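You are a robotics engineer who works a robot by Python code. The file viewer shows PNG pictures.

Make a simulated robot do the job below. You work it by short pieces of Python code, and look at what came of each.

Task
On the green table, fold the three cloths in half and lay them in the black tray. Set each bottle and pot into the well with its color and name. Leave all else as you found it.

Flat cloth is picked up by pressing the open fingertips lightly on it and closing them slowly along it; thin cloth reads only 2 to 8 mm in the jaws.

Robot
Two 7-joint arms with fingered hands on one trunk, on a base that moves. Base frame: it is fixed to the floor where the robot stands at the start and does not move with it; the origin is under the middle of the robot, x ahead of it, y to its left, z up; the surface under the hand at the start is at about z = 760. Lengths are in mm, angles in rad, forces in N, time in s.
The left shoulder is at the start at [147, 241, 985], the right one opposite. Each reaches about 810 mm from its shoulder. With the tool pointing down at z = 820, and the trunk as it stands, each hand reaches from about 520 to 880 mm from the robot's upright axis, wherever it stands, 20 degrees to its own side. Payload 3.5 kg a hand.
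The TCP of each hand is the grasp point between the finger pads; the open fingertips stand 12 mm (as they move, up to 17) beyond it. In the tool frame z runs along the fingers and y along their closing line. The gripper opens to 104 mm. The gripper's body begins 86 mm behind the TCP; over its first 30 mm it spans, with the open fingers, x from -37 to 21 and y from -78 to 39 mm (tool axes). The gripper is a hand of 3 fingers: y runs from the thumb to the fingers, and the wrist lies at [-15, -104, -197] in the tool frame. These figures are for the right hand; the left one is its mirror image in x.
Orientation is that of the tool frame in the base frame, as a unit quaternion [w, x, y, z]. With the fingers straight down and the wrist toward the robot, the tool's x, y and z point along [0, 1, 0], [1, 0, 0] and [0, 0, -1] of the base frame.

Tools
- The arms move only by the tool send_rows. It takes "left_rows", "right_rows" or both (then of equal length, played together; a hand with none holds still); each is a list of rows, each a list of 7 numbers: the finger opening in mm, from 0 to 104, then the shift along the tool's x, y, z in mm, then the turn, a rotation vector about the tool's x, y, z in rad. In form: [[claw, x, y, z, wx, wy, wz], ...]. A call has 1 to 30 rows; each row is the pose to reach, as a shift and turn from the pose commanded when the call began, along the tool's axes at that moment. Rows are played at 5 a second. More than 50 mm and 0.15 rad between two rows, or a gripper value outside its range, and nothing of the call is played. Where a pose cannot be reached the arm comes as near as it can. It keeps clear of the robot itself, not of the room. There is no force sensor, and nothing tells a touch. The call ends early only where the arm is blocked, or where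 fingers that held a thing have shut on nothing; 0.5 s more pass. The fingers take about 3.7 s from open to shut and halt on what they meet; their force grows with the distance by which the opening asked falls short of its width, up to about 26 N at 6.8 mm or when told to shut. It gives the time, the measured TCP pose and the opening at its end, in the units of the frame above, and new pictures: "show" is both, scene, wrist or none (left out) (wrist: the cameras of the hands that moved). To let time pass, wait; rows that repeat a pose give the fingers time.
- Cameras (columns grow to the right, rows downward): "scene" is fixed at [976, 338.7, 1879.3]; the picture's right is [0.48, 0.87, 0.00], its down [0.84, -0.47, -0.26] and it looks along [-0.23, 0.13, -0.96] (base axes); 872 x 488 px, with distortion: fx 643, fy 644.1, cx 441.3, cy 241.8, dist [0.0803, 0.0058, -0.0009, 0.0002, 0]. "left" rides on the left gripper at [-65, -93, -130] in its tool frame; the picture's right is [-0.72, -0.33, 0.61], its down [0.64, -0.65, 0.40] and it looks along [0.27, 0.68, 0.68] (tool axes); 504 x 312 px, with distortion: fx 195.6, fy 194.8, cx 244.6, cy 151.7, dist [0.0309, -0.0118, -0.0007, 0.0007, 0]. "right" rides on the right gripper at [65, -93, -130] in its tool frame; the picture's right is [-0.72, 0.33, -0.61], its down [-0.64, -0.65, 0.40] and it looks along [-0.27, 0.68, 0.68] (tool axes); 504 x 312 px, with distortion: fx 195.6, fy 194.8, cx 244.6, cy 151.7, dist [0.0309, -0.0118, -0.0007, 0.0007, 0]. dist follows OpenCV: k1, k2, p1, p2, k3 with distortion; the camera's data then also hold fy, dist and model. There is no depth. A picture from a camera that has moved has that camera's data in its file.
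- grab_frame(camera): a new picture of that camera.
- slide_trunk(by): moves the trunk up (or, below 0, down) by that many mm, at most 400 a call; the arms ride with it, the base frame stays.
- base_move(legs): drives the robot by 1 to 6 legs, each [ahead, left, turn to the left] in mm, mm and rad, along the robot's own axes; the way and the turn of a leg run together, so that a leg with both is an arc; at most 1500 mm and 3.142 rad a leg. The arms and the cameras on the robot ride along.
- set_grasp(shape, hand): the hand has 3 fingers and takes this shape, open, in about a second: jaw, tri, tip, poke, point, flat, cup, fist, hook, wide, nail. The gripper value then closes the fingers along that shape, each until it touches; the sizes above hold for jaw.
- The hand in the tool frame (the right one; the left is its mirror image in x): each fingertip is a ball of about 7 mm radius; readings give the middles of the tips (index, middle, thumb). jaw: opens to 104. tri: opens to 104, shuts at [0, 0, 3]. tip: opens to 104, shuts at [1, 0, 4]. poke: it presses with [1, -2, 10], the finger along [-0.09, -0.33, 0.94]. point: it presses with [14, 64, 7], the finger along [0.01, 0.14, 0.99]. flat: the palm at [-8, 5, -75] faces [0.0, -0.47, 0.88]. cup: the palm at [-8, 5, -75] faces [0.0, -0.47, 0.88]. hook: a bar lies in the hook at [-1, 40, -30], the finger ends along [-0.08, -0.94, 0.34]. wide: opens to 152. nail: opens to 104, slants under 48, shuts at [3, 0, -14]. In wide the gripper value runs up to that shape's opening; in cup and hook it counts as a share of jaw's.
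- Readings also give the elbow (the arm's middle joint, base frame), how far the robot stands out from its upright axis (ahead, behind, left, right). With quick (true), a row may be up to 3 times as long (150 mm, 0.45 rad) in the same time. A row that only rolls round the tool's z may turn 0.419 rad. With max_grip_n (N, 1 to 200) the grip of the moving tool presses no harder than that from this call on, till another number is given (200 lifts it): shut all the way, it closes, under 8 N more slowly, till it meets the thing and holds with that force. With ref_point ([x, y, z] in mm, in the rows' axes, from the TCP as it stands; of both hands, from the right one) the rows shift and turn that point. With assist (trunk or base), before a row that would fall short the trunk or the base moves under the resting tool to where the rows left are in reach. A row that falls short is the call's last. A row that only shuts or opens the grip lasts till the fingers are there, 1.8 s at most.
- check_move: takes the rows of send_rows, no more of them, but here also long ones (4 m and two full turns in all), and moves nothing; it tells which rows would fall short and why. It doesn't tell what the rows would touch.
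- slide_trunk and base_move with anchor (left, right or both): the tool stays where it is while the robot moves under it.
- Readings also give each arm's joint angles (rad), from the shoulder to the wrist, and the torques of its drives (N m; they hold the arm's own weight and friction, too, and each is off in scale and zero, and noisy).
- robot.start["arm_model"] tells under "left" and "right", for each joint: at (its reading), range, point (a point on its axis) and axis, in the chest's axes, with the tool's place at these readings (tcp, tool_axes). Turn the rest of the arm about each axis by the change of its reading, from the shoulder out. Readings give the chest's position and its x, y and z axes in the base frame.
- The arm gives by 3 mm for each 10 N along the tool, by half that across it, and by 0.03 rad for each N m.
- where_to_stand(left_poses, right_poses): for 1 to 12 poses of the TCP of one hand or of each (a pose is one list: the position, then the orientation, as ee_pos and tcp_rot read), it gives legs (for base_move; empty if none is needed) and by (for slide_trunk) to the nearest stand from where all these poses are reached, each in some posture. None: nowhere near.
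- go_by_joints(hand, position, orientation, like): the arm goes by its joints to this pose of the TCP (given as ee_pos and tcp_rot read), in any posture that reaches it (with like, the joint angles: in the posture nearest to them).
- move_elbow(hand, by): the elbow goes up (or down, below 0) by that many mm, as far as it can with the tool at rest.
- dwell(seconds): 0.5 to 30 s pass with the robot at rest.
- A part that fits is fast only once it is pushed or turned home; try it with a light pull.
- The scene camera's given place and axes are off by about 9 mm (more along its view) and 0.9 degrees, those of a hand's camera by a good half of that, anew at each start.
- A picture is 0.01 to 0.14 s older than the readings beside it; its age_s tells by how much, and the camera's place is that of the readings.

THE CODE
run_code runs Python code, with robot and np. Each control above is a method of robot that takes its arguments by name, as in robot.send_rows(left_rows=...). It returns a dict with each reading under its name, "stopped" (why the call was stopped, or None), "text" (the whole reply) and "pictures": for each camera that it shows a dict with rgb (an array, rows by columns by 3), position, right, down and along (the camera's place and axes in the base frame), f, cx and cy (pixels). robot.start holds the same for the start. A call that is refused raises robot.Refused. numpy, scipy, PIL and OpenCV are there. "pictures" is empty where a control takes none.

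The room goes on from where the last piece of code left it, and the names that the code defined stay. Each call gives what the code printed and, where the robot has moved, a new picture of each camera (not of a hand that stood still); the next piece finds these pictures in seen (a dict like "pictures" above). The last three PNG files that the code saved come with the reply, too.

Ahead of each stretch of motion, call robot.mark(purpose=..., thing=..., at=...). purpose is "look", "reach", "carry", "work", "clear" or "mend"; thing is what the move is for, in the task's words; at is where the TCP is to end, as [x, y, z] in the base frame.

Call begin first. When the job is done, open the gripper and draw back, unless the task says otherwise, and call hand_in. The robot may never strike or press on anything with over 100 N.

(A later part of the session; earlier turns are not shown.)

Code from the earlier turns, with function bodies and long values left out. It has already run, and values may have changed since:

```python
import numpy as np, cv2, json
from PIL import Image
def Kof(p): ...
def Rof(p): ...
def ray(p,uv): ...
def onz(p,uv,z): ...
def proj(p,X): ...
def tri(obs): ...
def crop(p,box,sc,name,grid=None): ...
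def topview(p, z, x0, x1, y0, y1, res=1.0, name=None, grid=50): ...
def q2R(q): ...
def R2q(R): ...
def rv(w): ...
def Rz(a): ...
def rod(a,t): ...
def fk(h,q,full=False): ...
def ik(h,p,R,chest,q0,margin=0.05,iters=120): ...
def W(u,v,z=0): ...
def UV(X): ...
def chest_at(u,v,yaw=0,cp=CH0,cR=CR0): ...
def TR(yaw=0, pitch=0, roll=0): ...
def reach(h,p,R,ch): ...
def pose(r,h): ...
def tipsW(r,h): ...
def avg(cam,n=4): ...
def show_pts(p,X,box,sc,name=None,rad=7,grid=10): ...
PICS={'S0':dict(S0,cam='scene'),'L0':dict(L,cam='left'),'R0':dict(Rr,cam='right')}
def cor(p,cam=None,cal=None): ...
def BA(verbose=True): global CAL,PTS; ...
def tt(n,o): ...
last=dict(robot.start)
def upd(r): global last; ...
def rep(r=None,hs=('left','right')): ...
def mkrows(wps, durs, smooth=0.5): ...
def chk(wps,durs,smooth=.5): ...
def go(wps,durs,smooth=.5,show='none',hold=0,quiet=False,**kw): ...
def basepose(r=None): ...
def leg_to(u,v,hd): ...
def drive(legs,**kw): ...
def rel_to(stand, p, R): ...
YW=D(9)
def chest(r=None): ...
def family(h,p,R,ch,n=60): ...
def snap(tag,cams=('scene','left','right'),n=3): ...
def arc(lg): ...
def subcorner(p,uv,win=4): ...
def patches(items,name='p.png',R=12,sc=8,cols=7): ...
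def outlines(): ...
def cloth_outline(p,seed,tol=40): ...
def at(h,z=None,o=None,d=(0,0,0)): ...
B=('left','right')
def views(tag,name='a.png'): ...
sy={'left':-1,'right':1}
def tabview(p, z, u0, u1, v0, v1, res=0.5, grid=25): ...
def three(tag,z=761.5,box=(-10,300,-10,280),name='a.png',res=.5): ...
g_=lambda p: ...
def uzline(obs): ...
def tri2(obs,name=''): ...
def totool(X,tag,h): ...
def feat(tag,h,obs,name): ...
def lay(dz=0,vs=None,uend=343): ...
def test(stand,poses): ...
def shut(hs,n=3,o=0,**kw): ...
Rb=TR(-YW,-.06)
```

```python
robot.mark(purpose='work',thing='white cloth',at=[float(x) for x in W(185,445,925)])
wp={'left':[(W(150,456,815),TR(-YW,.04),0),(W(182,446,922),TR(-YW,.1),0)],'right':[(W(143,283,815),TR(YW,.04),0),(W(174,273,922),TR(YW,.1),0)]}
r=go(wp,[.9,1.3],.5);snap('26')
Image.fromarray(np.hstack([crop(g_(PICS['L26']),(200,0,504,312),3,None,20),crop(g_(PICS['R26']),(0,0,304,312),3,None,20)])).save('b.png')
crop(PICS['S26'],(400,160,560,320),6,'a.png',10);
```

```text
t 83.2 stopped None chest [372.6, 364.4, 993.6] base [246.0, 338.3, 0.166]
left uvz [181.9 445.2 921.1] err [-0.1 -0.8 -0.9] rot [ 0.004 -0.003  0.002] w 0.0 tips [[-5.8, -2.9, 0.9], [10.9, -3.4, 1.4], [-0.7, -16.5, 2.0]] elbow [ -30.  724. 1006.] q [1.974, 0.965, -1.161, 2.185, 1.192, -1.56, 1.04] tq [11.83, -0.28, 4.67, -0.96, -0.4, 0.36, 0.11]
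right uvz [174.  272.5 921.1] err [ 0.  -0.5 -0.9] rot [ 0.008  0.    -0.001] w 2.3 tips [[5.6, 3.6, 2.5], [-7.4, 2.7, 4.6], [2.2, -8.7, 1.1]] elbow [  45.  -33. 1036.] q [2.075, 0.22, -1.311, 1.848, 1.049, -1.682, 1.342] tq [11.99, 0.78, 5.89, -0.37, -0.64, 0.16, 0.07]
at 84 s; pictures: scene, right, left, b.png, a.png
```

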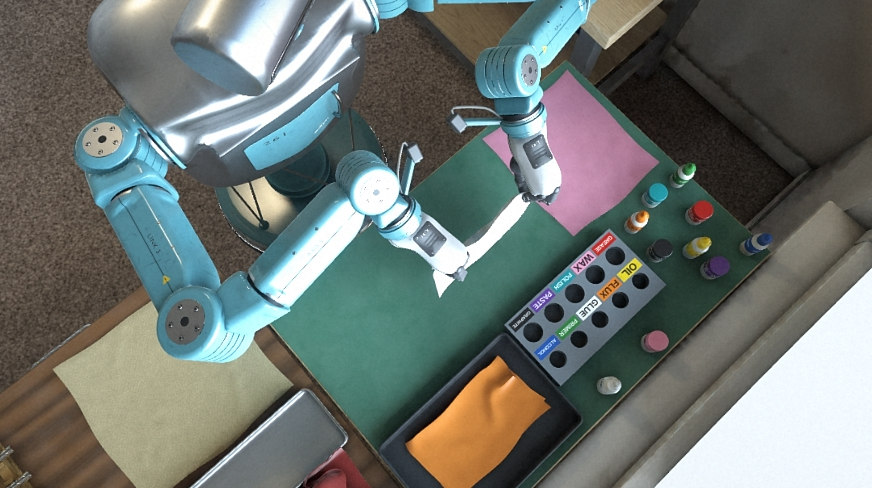

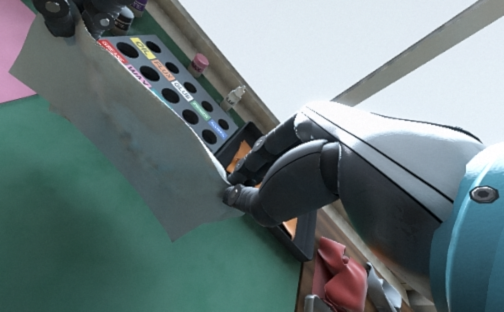

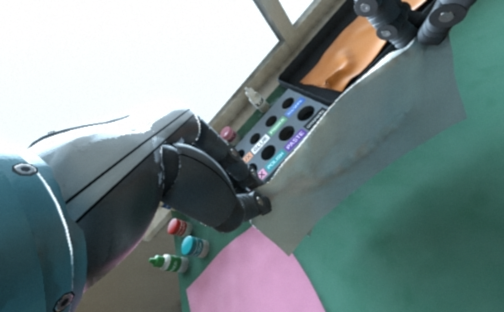

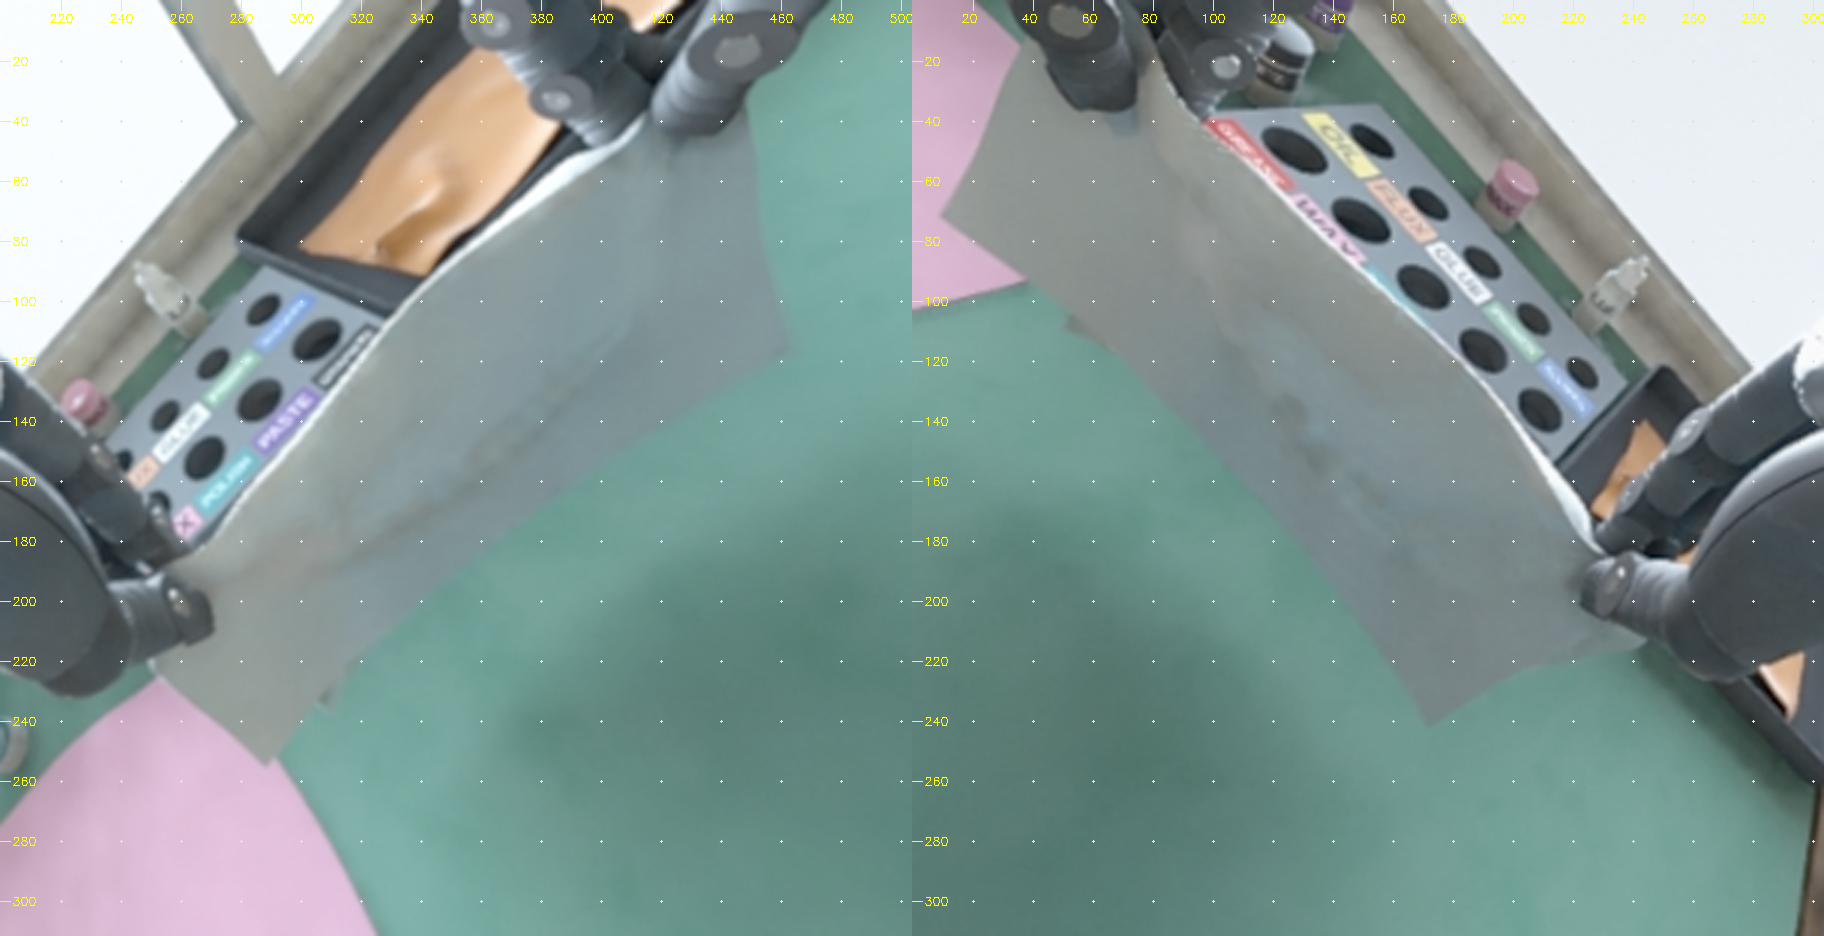

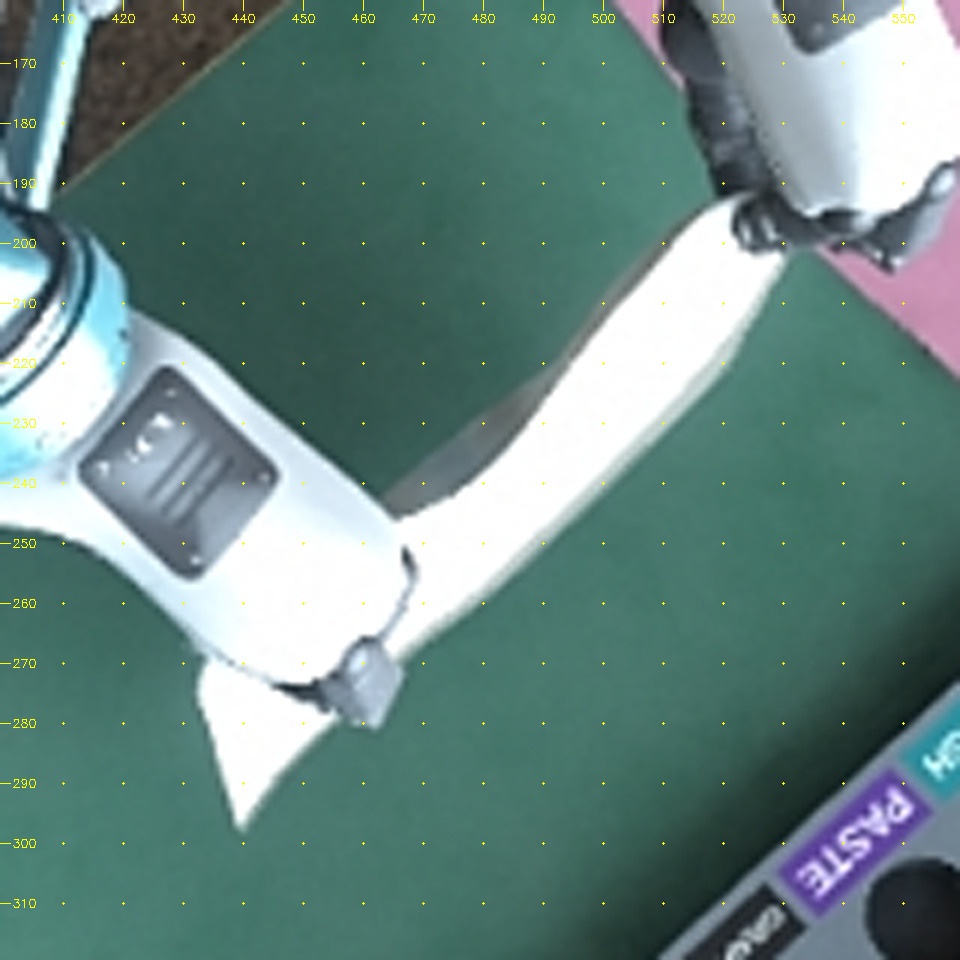

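```python
tri2([('L26',(289,255)),('R26',(9,72))],'near bl');tri2([('L26',(463,117)),('R26',(172,242))],'near br')
X,r_=tri([(cor(PICS['L26']),(308,237)),(cor(PICS['R26']),(50,108))]);print('far bl',UV(X).round(1),r_)
for z in(790,800,810):print('far br',UV(onz(cor(PICS['S26']),(439.5,298),z)).round(1))
```

```text
near bl [148.2 472.7 844.4] [array([0., 0.]), array([ 0. , -0.1])]
near br [146.6 264.6 814.7] [array([0.9, 0.4]), array([ 0.6, -0.6])]
far bl [171.8 461.4 792.9] [array([-0.6, -0.9]), array([-1.3,  0.5])]
far br [189.1 246.8 790. ]
far br [190.4 245.6 800. ]
far br [191.7 244.3 810. ]
at 84 s; pictures: none, as the robot has not moved
```

```python
robot.mark(purpose='mend',thing='white cloth',at=[float(x) for x in W(145,316,775)])
vs={'left':316,'right':143};du={'left':9,'right':0}
P1={'left':(250,895),'right':(250,903)}
wp={h:[(W(P1[h][0]+du[h],vs[h],P1[h][1]),TR(sy[h]*YW,.4),0)] for h in B}
r=go(wp,[1.5],.6);snap('27')
Image.fromarray(np.hstack([crop(g_(PICS['L27']),(200,0,504,312),3,None,20),crop(g_(PICS['R27']),(0,0,304,312),3,None,20)])).save('b.png')
```

```text
t 86.8 stopped None chest [373.1, 364.6, 992.4] base [246.0, 338.3, 0.166]
left uvz [258.5 315.8 893.5] err [-0.5 -0.2 -1.5] rot [ 0.003 -0.    -0.001] w 0.0 tips [[-5.8, -2.9, 0.9], [11.4, -5.2, 1.5], [-0.7, -16.5, 2.0]] elbow [ 43. 628. 981.] q [1.897, 0.574, -1.356, 2.035, 0.621, -1.475, 1.297] tq [13.72, 0.54, 5.29, 0.29, -0.6, 0.34, -0.01]
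right uvz [249.9 143.  901.6] err [-0.1 -0.  -1.4] rot [ 0.002 -0.002 -0.003] w 2.1 tips [[6.1, 3.0, 3.3], [-7.4, 2.7, 4.6], [1.7, -8.8, 1.6]] elbow [  -5. -160.  994.] q [1.951, 0.684, -1.386, 2.068, 0.702, -1.344, 1.23] tq [11.11, -0.03, 6.06, -1.55, -0.69, 0.48, 0.04]
at 88 s; pictures: scene, right, left, b.png
```

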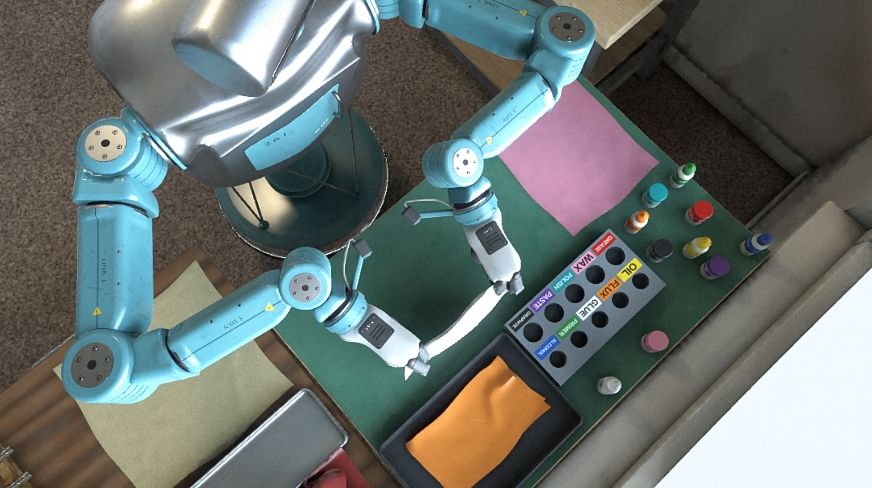

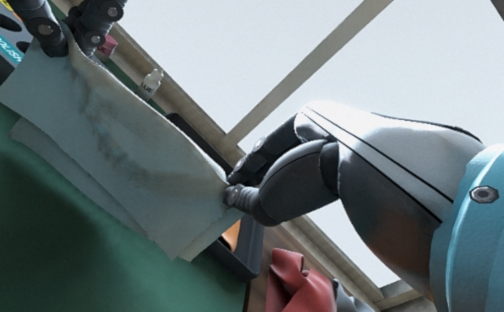

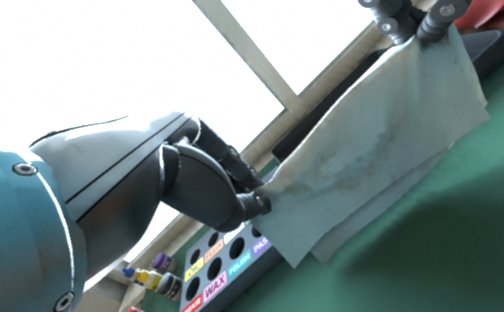

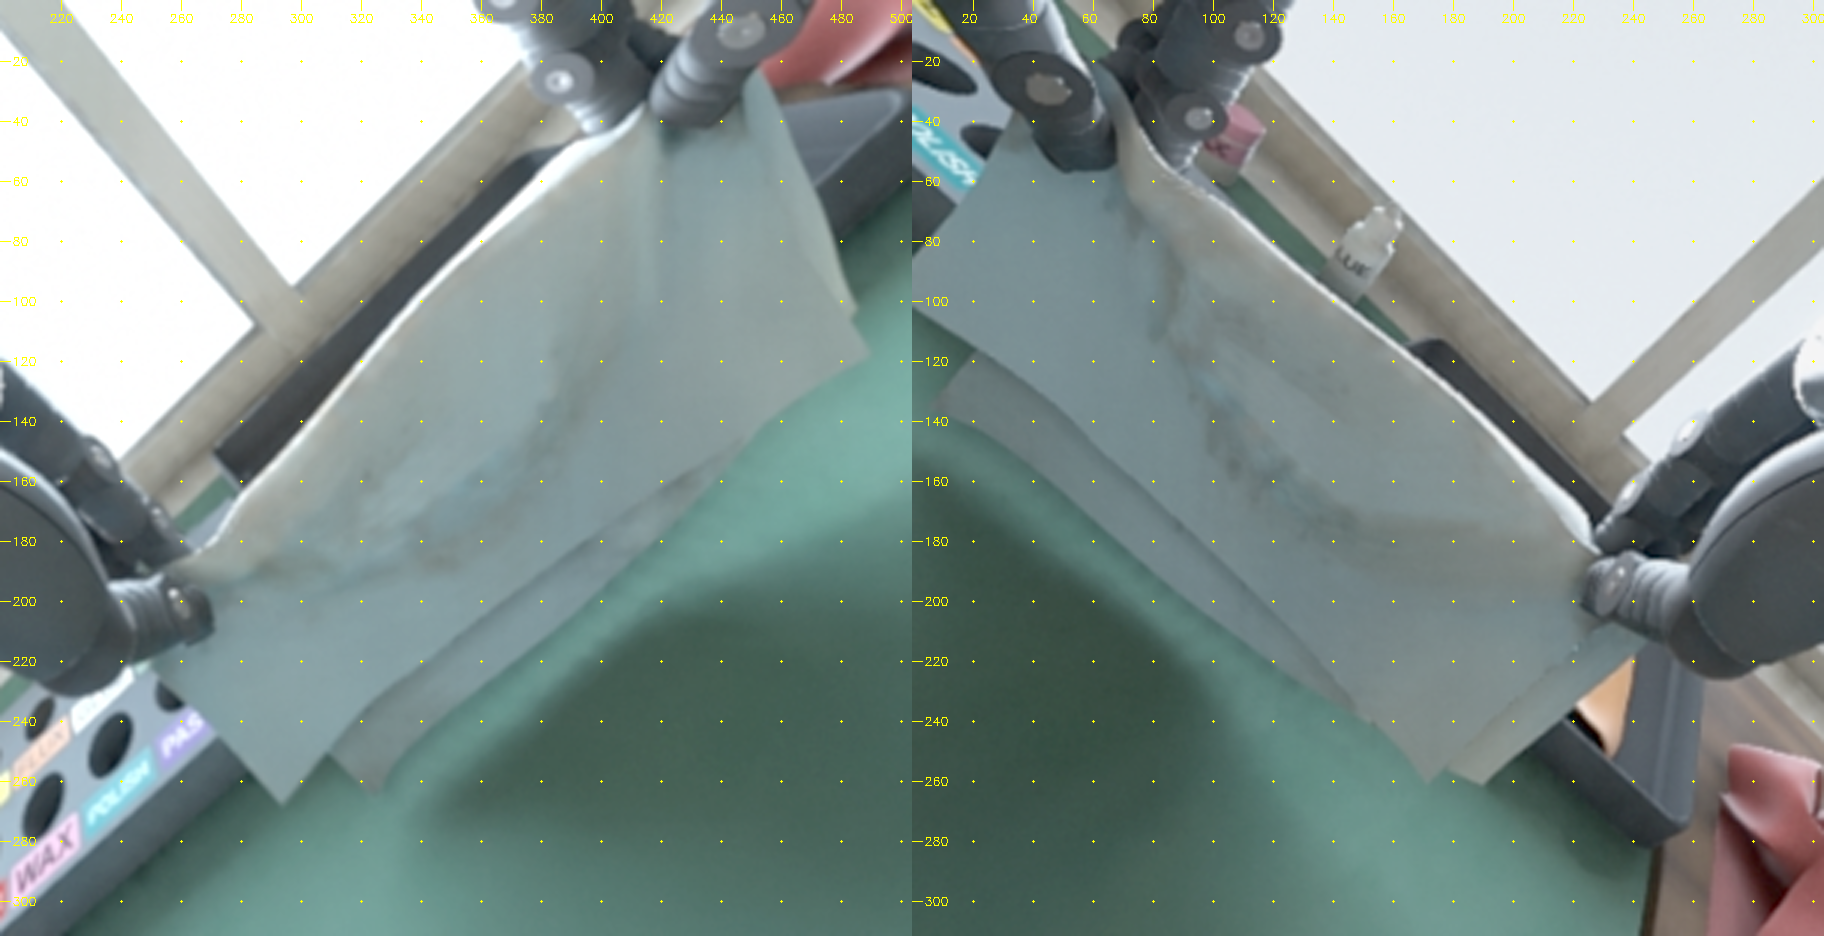

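```python
def tr(obs,name=''):
    X,r=tri([(cor(PICS[k]),uv) for k,uv in obs]);print(name,UV(X).round(1),r);return UV(X)
tr([('L27',(293.5,268)),('R27',(-3,101))],'near bl (extrapolated)')
tr([('L27',(325,265)),('R27',(7,137))],'far bl')
tr([('L27',(490,117)),('R27',(172,261))],'near br')
tr([('L27',(485.5,103)),('R27',(190,261.5))],'far br')
for h in B: print(h,UV(tipsW(last,h)).round(1).tolist())
```

```text
near bl (extrapolated) [253.1 354.9 784.5] [array([0.1, 0.2]), array([ 0.2, -0.1])]
far bl [247.2 327.9 764.3] [array([0.3, 0.4]), array([ 0.5, -0.3])]
near br [238.5 128.5 792.2] [array([0., 0.]), array([-0.,  0.])]
far br [256.7 107.8 784.8] [array([0.1, 0.1]), array([ 0., -0.])]
left [[255.3, 310.4, 891.6], [256.1, 327.7, 890.1], [244.1, 317.4, 885.3]]
right [[252.9, 149.6, 899.7], [255.2, 136.3, 898.4], [242.2, 143.5, 896.7]]
at 88 s; pictures: none, as the robot has not moved
```

```python
snap('28',n=4)
for uv in[(-3,101),(-8.6,96),(-14,92)]: tr([('L28',(293.5,268)),('R28',uv)],'near bl')
tr([('L26',(289,255)),('R26',(9,72))],'26 near bl');tr([('L26',(463,117)),('R26',(172,242))],'26 near br')
def pad_crop(k,box,sc):
    im=cv2.copyMakeBorder(g_(PICS[k]),40,40,40,40,cv2.BORDER_CONSTANT);b=[x+40 for x in box];return crop(im,b,sc,None,10)
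Image.fromarray(np.hstack([pad_crop('R28',(-30,0,110,170),6),pad_crop('R26',(-30,0,110,170),6)])).save('a.png')
Image.fromarray(np.hstack([pad_crop('L28',(220,160,360,290),6),pad_crop('L26',(220,160,360,290),6)])).save('b.png')
for k in('L26','R26','L28','R28'):print(k,UV(cor(PICS[k])['position']).round())
```

```text
near bl [253.2 354.9 784.5] [array([0.1, 0.2]), array([ 0.2, -0.1])]
near bl [243.2 349.5 798. ] [array([0.1, 0.2]), array([ 0.2, -0.1])]
near bl [235.5 345.4 808. ] [array([0.3, 0.4]), array([ 0.5, -0.2])]
26 near bl [152.9 480.6 833.6] [array([-0.1, -0.1]), array([-0.2,  0. ])]
26 near br [148.3 263.6 811.6] [array([0.8, 0.4]), array([ 0.5, -0.5])]
L26 [  62.  400. 1047.]
R26 [  59.  318. 1044.]
L28 [107. 275. 981.]
R28 [103. 184. 987.]
at 88 s; pictures: a.png, b.png
```

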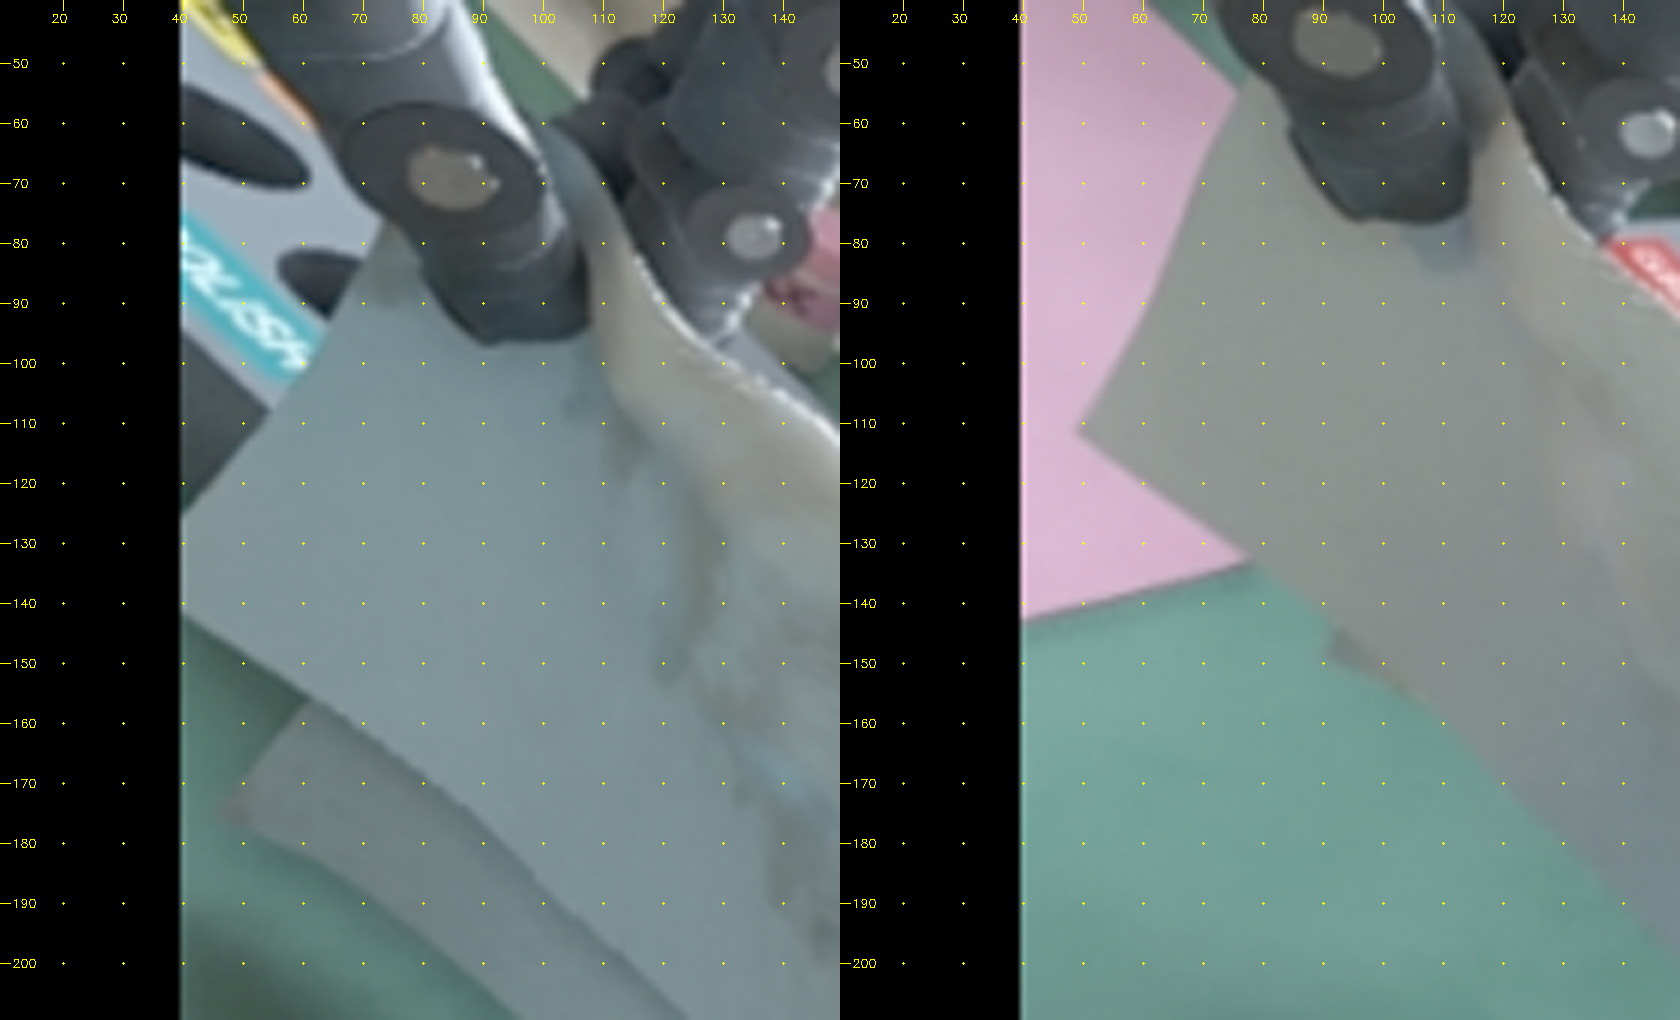

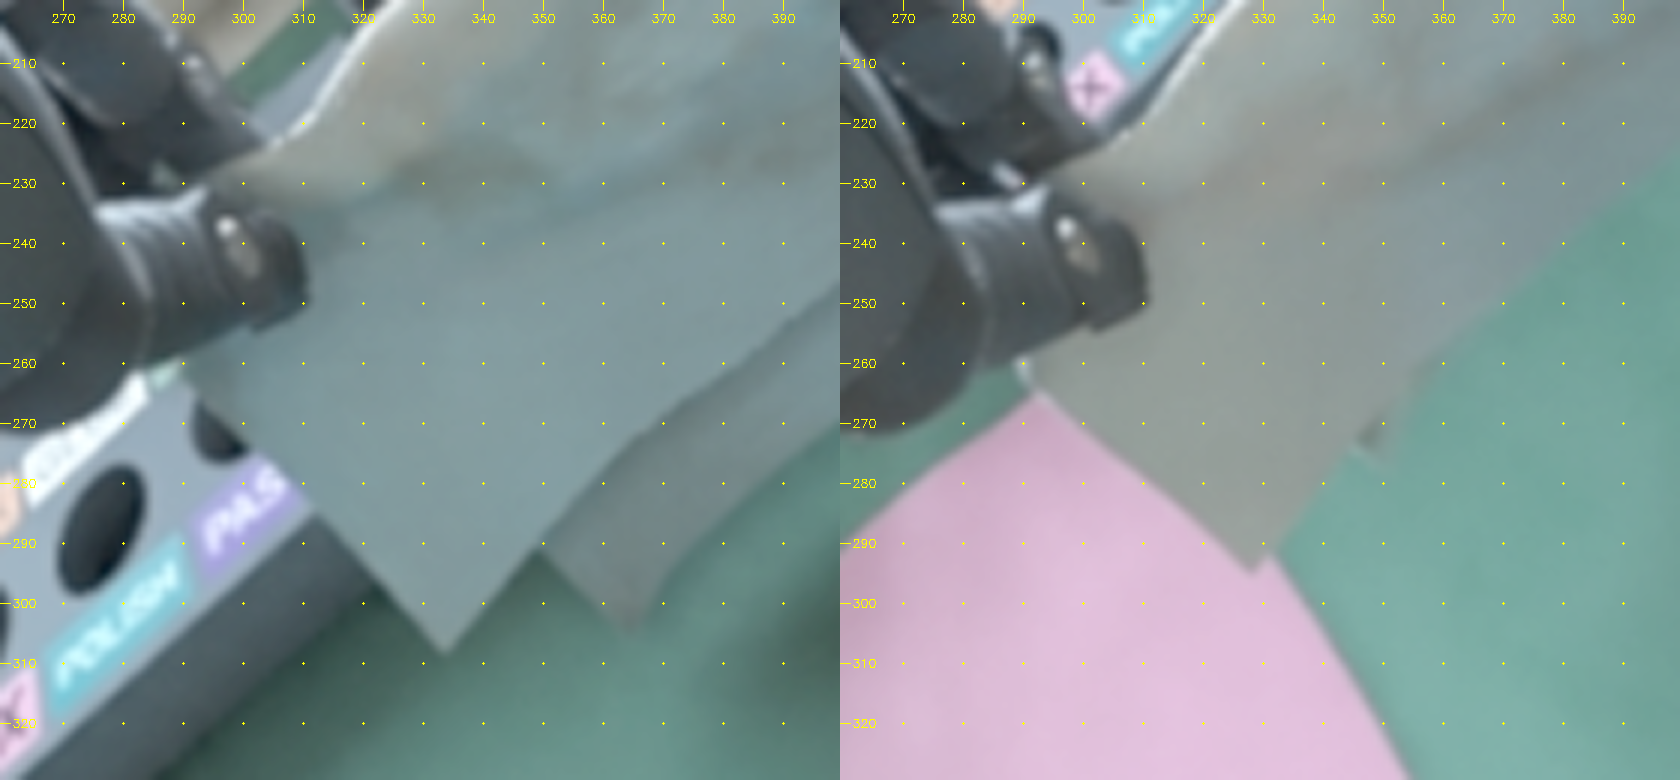

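```python
pts=[(236,870,882,.4),(220,852,866,.36),(185,830,840,.22),(136,776,776,.02)]
wp={h:[(W(p[0]+du[h],vs[h],p[1+(h=='right')]),TR(sy[h]*YW,p[3]),0) for p in pts] for h in B}
r=go(wp,[.45,.35,.55,.95],.5);snap('29');three('29',763,(70,320,90,390));views('29','b.png')
for h in B: print(h,UV(tipsW(last,h)).round(1).tolist())
```

```text
t 90.7 stopped None chest [372.9, 364.6, 993.1] base [246.1, 338.3, 0.166]
left uvz [145.7 315.5 775.5] err [ 0.7 -0.5 -0.5] rot [ 0.    -0.001 -0.   ] w 0.0 tips [[-5.8, -2.9, 0.9], [11.3, -3.9, 2.7], [-0.7, -16.5, 2.0]] elbow [ 39. 625. 934.] q [1.723, 0.562, -1.408, 2.213, 0.791, -1.648, 1.435] tq [10.87, -0.3, 3.3, 1.07, 0.13, -0.02, 0.07]
right uvz [136.5 142.8 774.9] err [ 0.5 -0.2 -1.1] rot [ 0.002 -0.002  0.001] w 2.1 tips [[6.1, 3.0, 3.3], [-7.4, 2.7, 4.6], [1.7, -8.8, 1.6]] elbow [ -10. -165.  951.] q [1.782, 0.702, -1.468, 2.271, 0.834, -1.508, 1.36] tq [9.39, 0.64, 4.37, 0.68, -0.18, 0.23, -0.03]
left [[142.0, 310.2, 774.5], [143.7, 327.2, 772.7], [129.3, 317.3, 773.2]]
right [[138.6, 149.3, 771.6], [140.4, 135.9, 770.4], [127.6, 143.1, 773.1]]
at 91 s; pictures: scene, right, left, a.png, b.png
```

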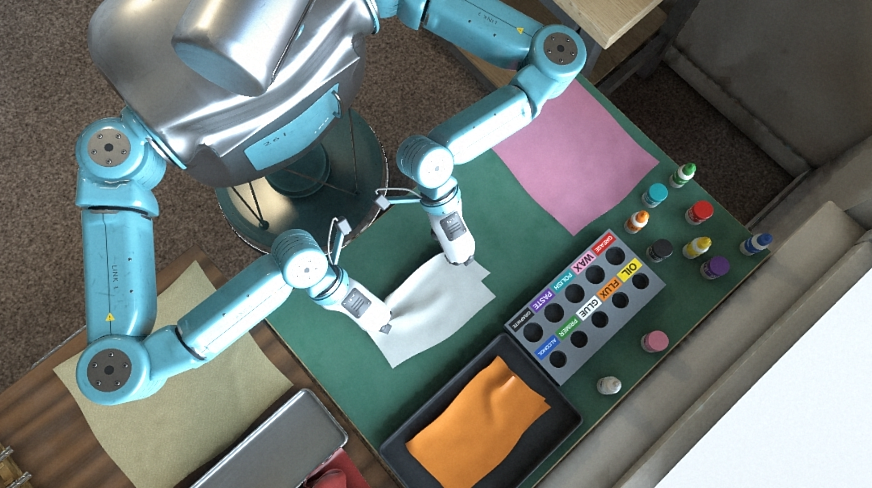

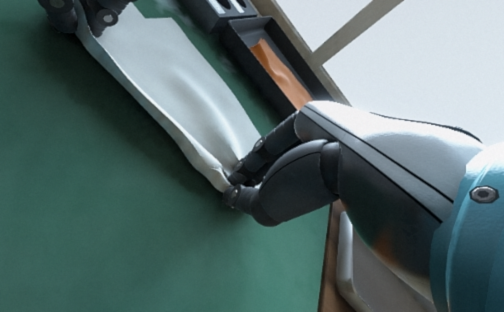

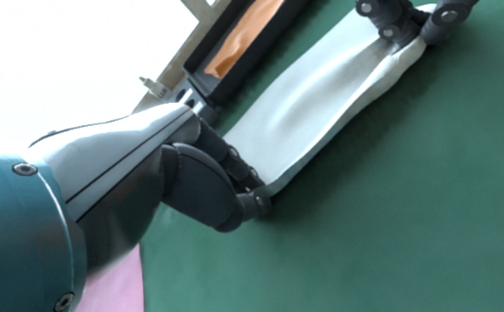

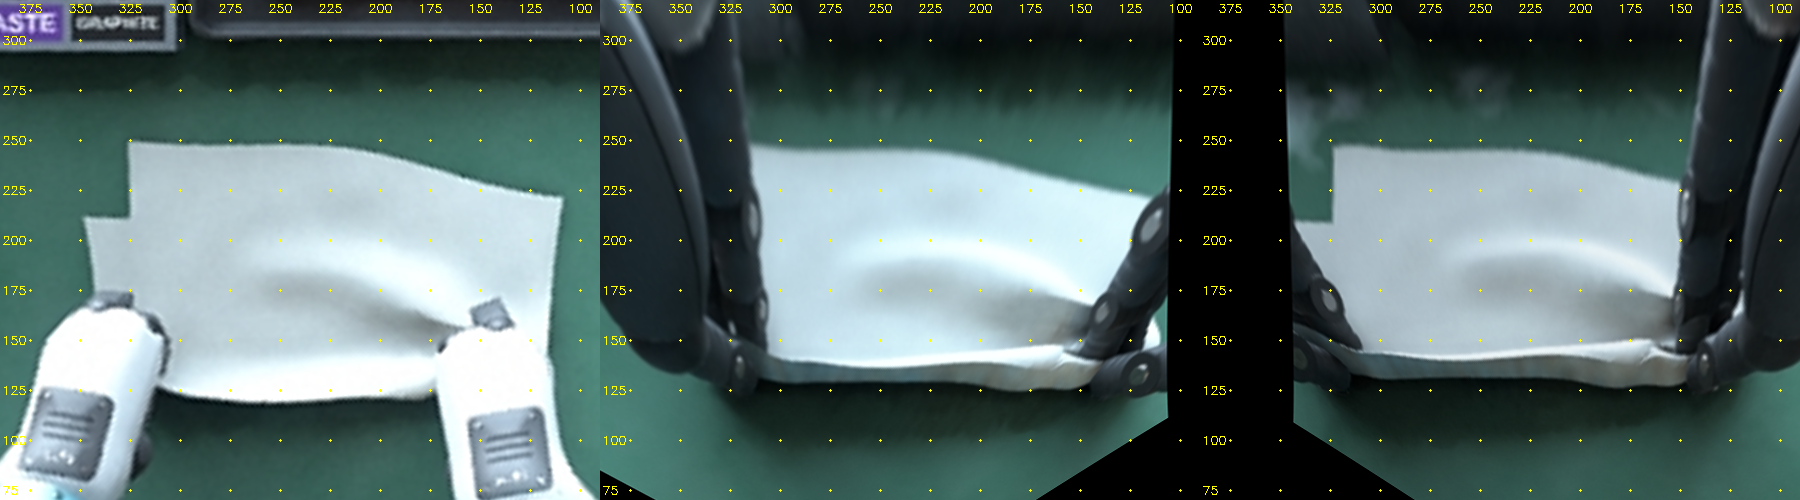

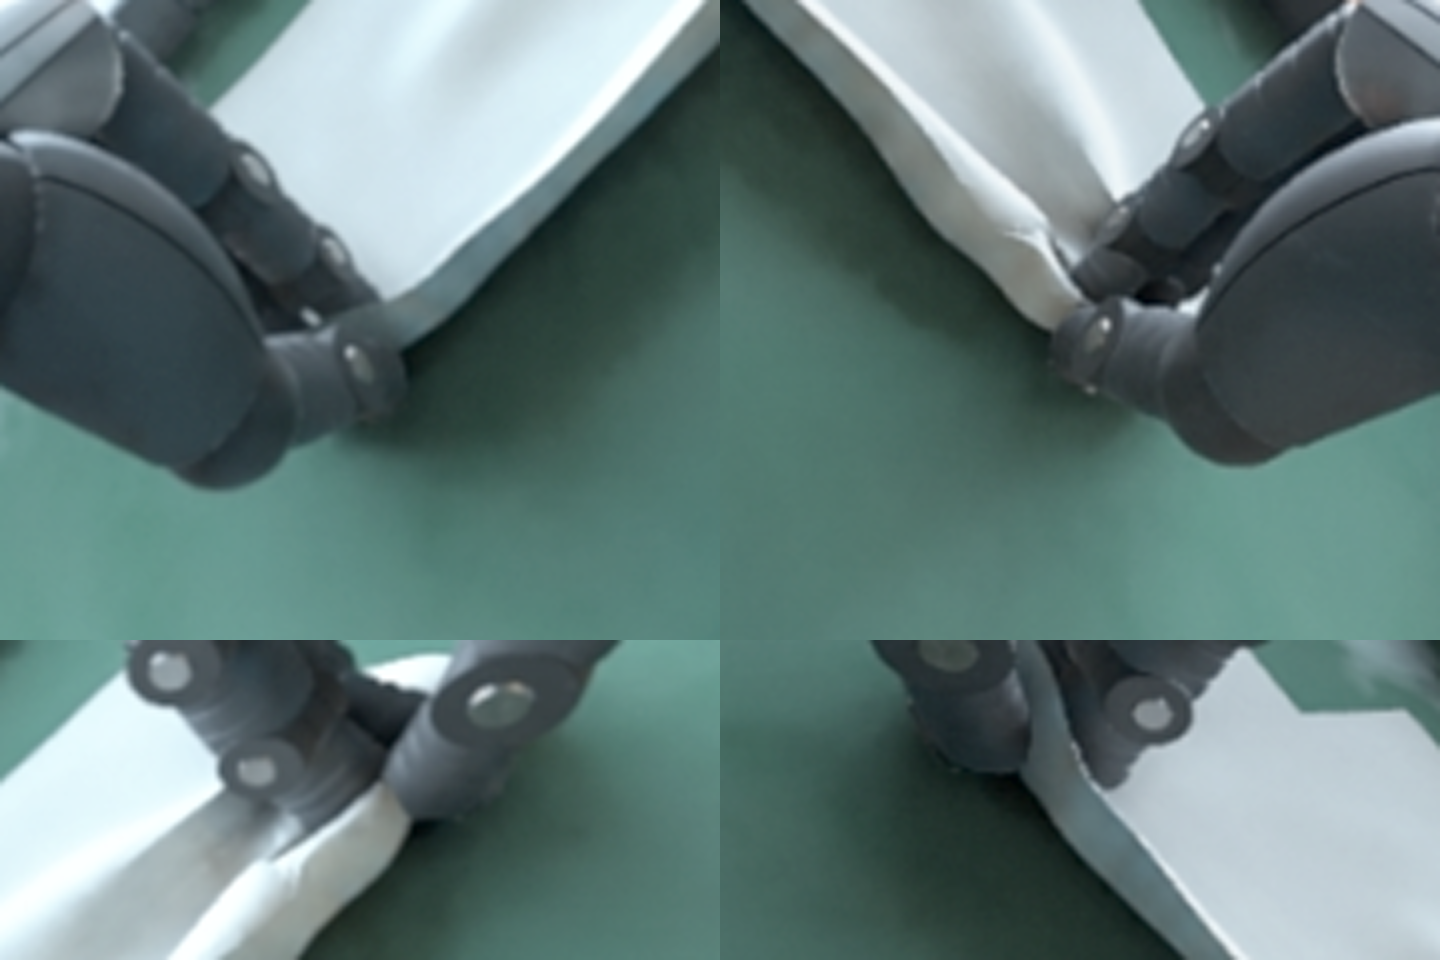

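```python
Rb=TR(-YW,-.04)
r=go({'left':[(W(147,315,778),TR(-YW,0),10),(W(152,312,778.5),Rb,46),(W(152,312,773.3),Rb,46)]},[.4,1.4,.4],.2);print(UV(tipsW(last,'left')).round(1).tolist())
r=go({'left':[at('left',d=(-15,3,0))]},[.6],.2);print(UV(tipsW(last,'left')).round(1).tolist())
snap('30');three('30',763,(70,320,90,390));views('30','b.png')
```

```text
t 93.5 stopped None chest [372.4, 364.5, 993.3] base [246.0, 338.3, 0.167]
left uvz [152.6 311.8 773.9] err [ 0.6 -0.2  0.6] rot [-0.006  0.004 -0.   ] w 45.0 tips [[-5.5, 29.7, 4.5], [10.7, 29.3, 4.0], [0.0, -30.4, 3.3]] elbow [ 43. 618. 938.] q [1.742, 0.538, -1.407, 2.136, 0.857, -1.627, 1.398] tq [11.36, 0.61, 3.13, 0.48, 0.13, 0.14, 0.06]
[[180.9, 301.7, 768.4], [183.0, 317.8, 769.0], [122.5, 316.5, 771.6]]
t 94.8 stopped None chest [372.7, 364.5, 993.1] base [246.0, 338.3, 0.166]
left uvz [137.9 314.3 774. ] err [ 0.9 -0.7  0.7] rot [-0.009  0.001  0.001] w 47.1 tips [[-6.2, 29.5, 3.9], [11.1, 30.5, 4.3], [0.0, -30.4, 3.3]] elbow [ 41. 622. 936.] q [1.733, 0.552, -1.405, 2.199, 0.852, -1.655, 1.433] tq [10.34, 0.56, 3.09, 0.64, 0.48, -0.01, 0.01]
[[165.9, 303.5, 769.2], [169.6, 320.5, 768.8], [107.8, 319.1, 771.6]]
at 95 s; pictures: scene, left, a.png, b.png
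```

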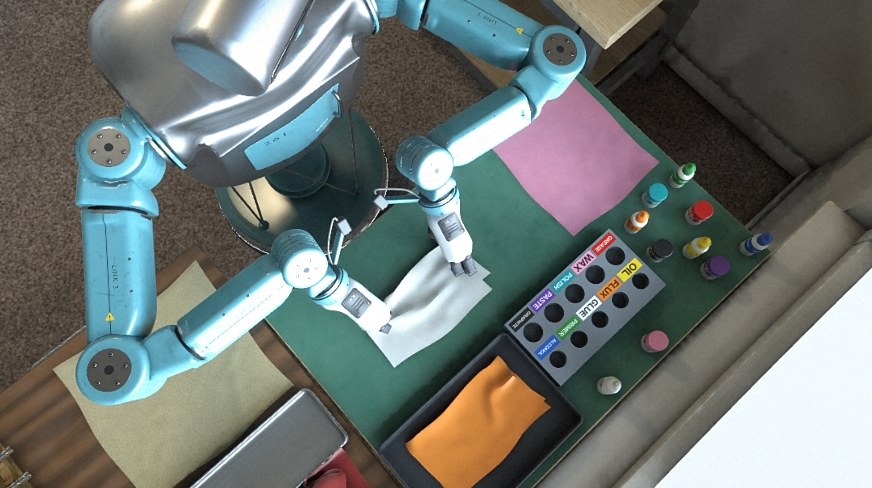

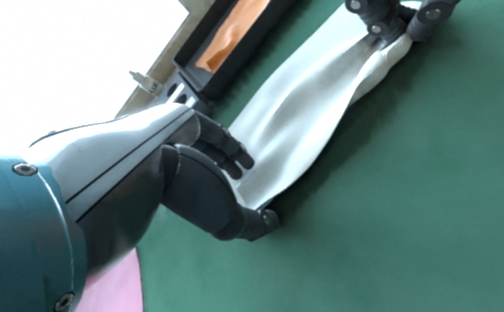

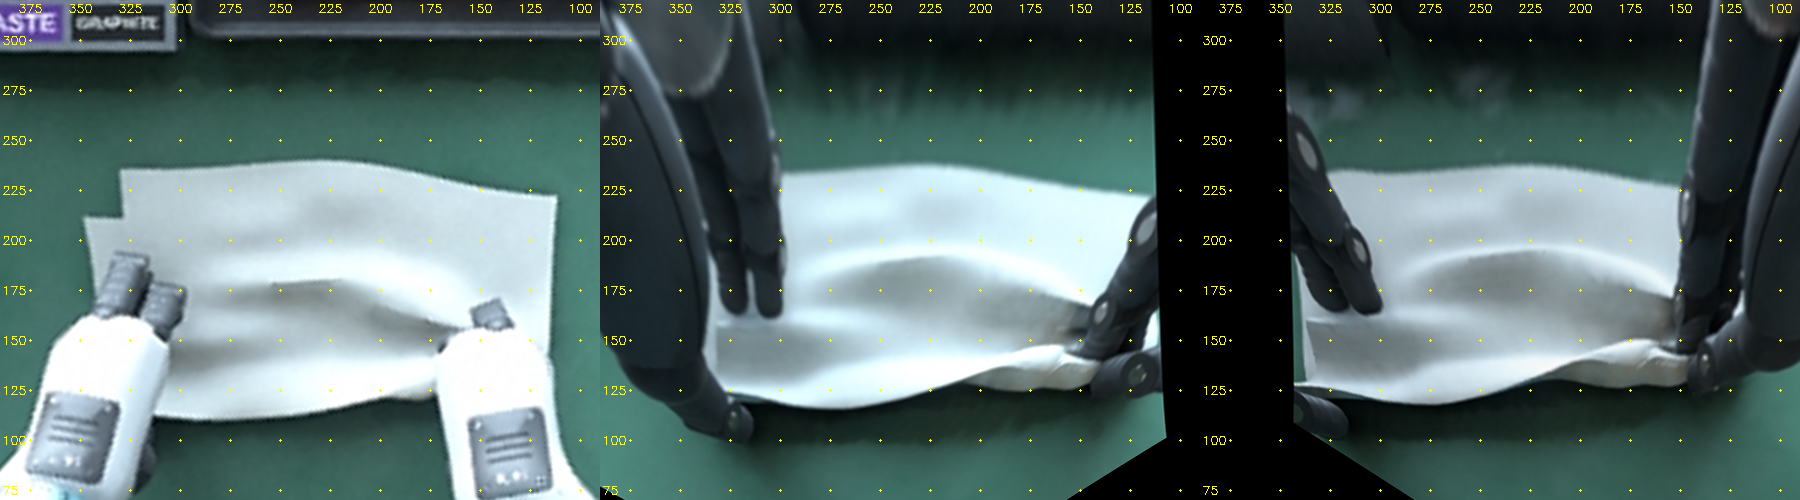

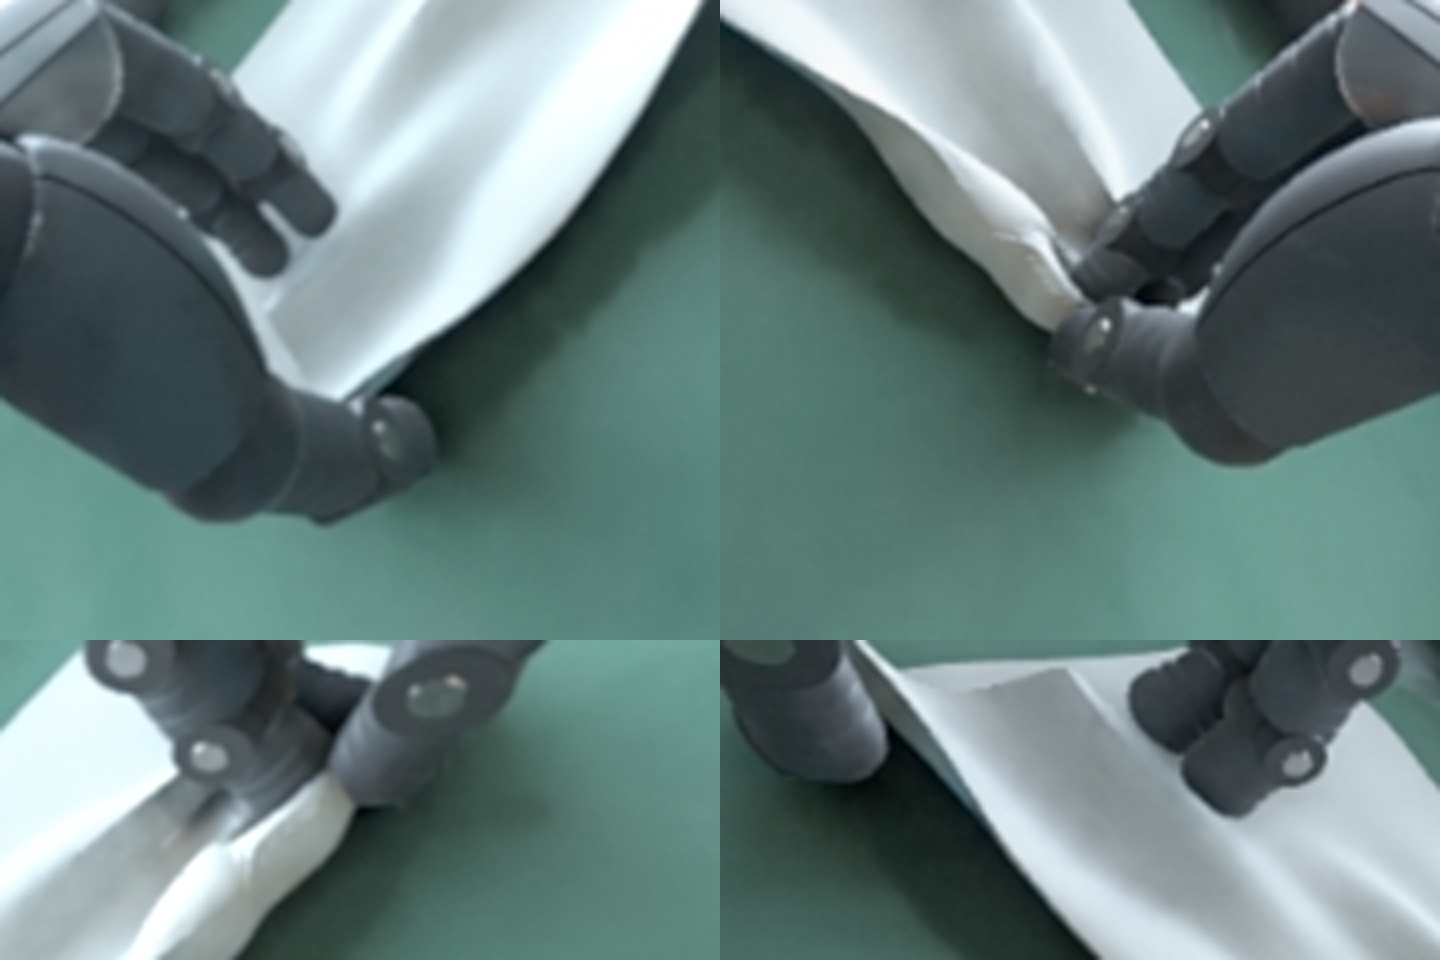

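```python
wp={'left':[at('left',773.0,d=(-25,8,0))]}
c=robot.check_move(**mkrows(wp,[1.0],.2));print(c['text'][:200])
if 'every row' in c['text']:
    r=go(wp,[1.0],.2);print(UV(tipsW(last,'left')).round(1).tolist())
    snap('31');three('31',763,(50,300,90,390));views('31','b.png')
```

```text
every row is in reach
left fingertips at the last pose, as now bent (base frame): [[752.0, 500.0, 767.0], [752.0, 517.0, 768.0], [691.0, 503.0, 770.0]]
t 96.6 stopped None chest [372.6, 364.4, 993.2] base [246.0, 338.3, 0.166]
left uvz [113.1 322.  774. ] err [ 1.1 -1.   1. ] rot [-0.009  0.001  0.001] w 46.3 tips [[-6.2, 29.5, 3.9], [9.9, 29.5, 2.6], [0.0, -30.4, 3.3]] elbow [ 37. 629. 933.] q [1.719, 0.576, -1.4, 2.302, 0.85, -1.707, 1.489] tq [9.91, 0.04, 2.75, 0.42, 0.65, -0.19, -0.02]
[[141.1, 311.3, 769.2], [143.7, 327.2, 770.5], [82.9, 326.8, 771.6]]
at 97 s; pictures: scene, left, a.png, b.png
```

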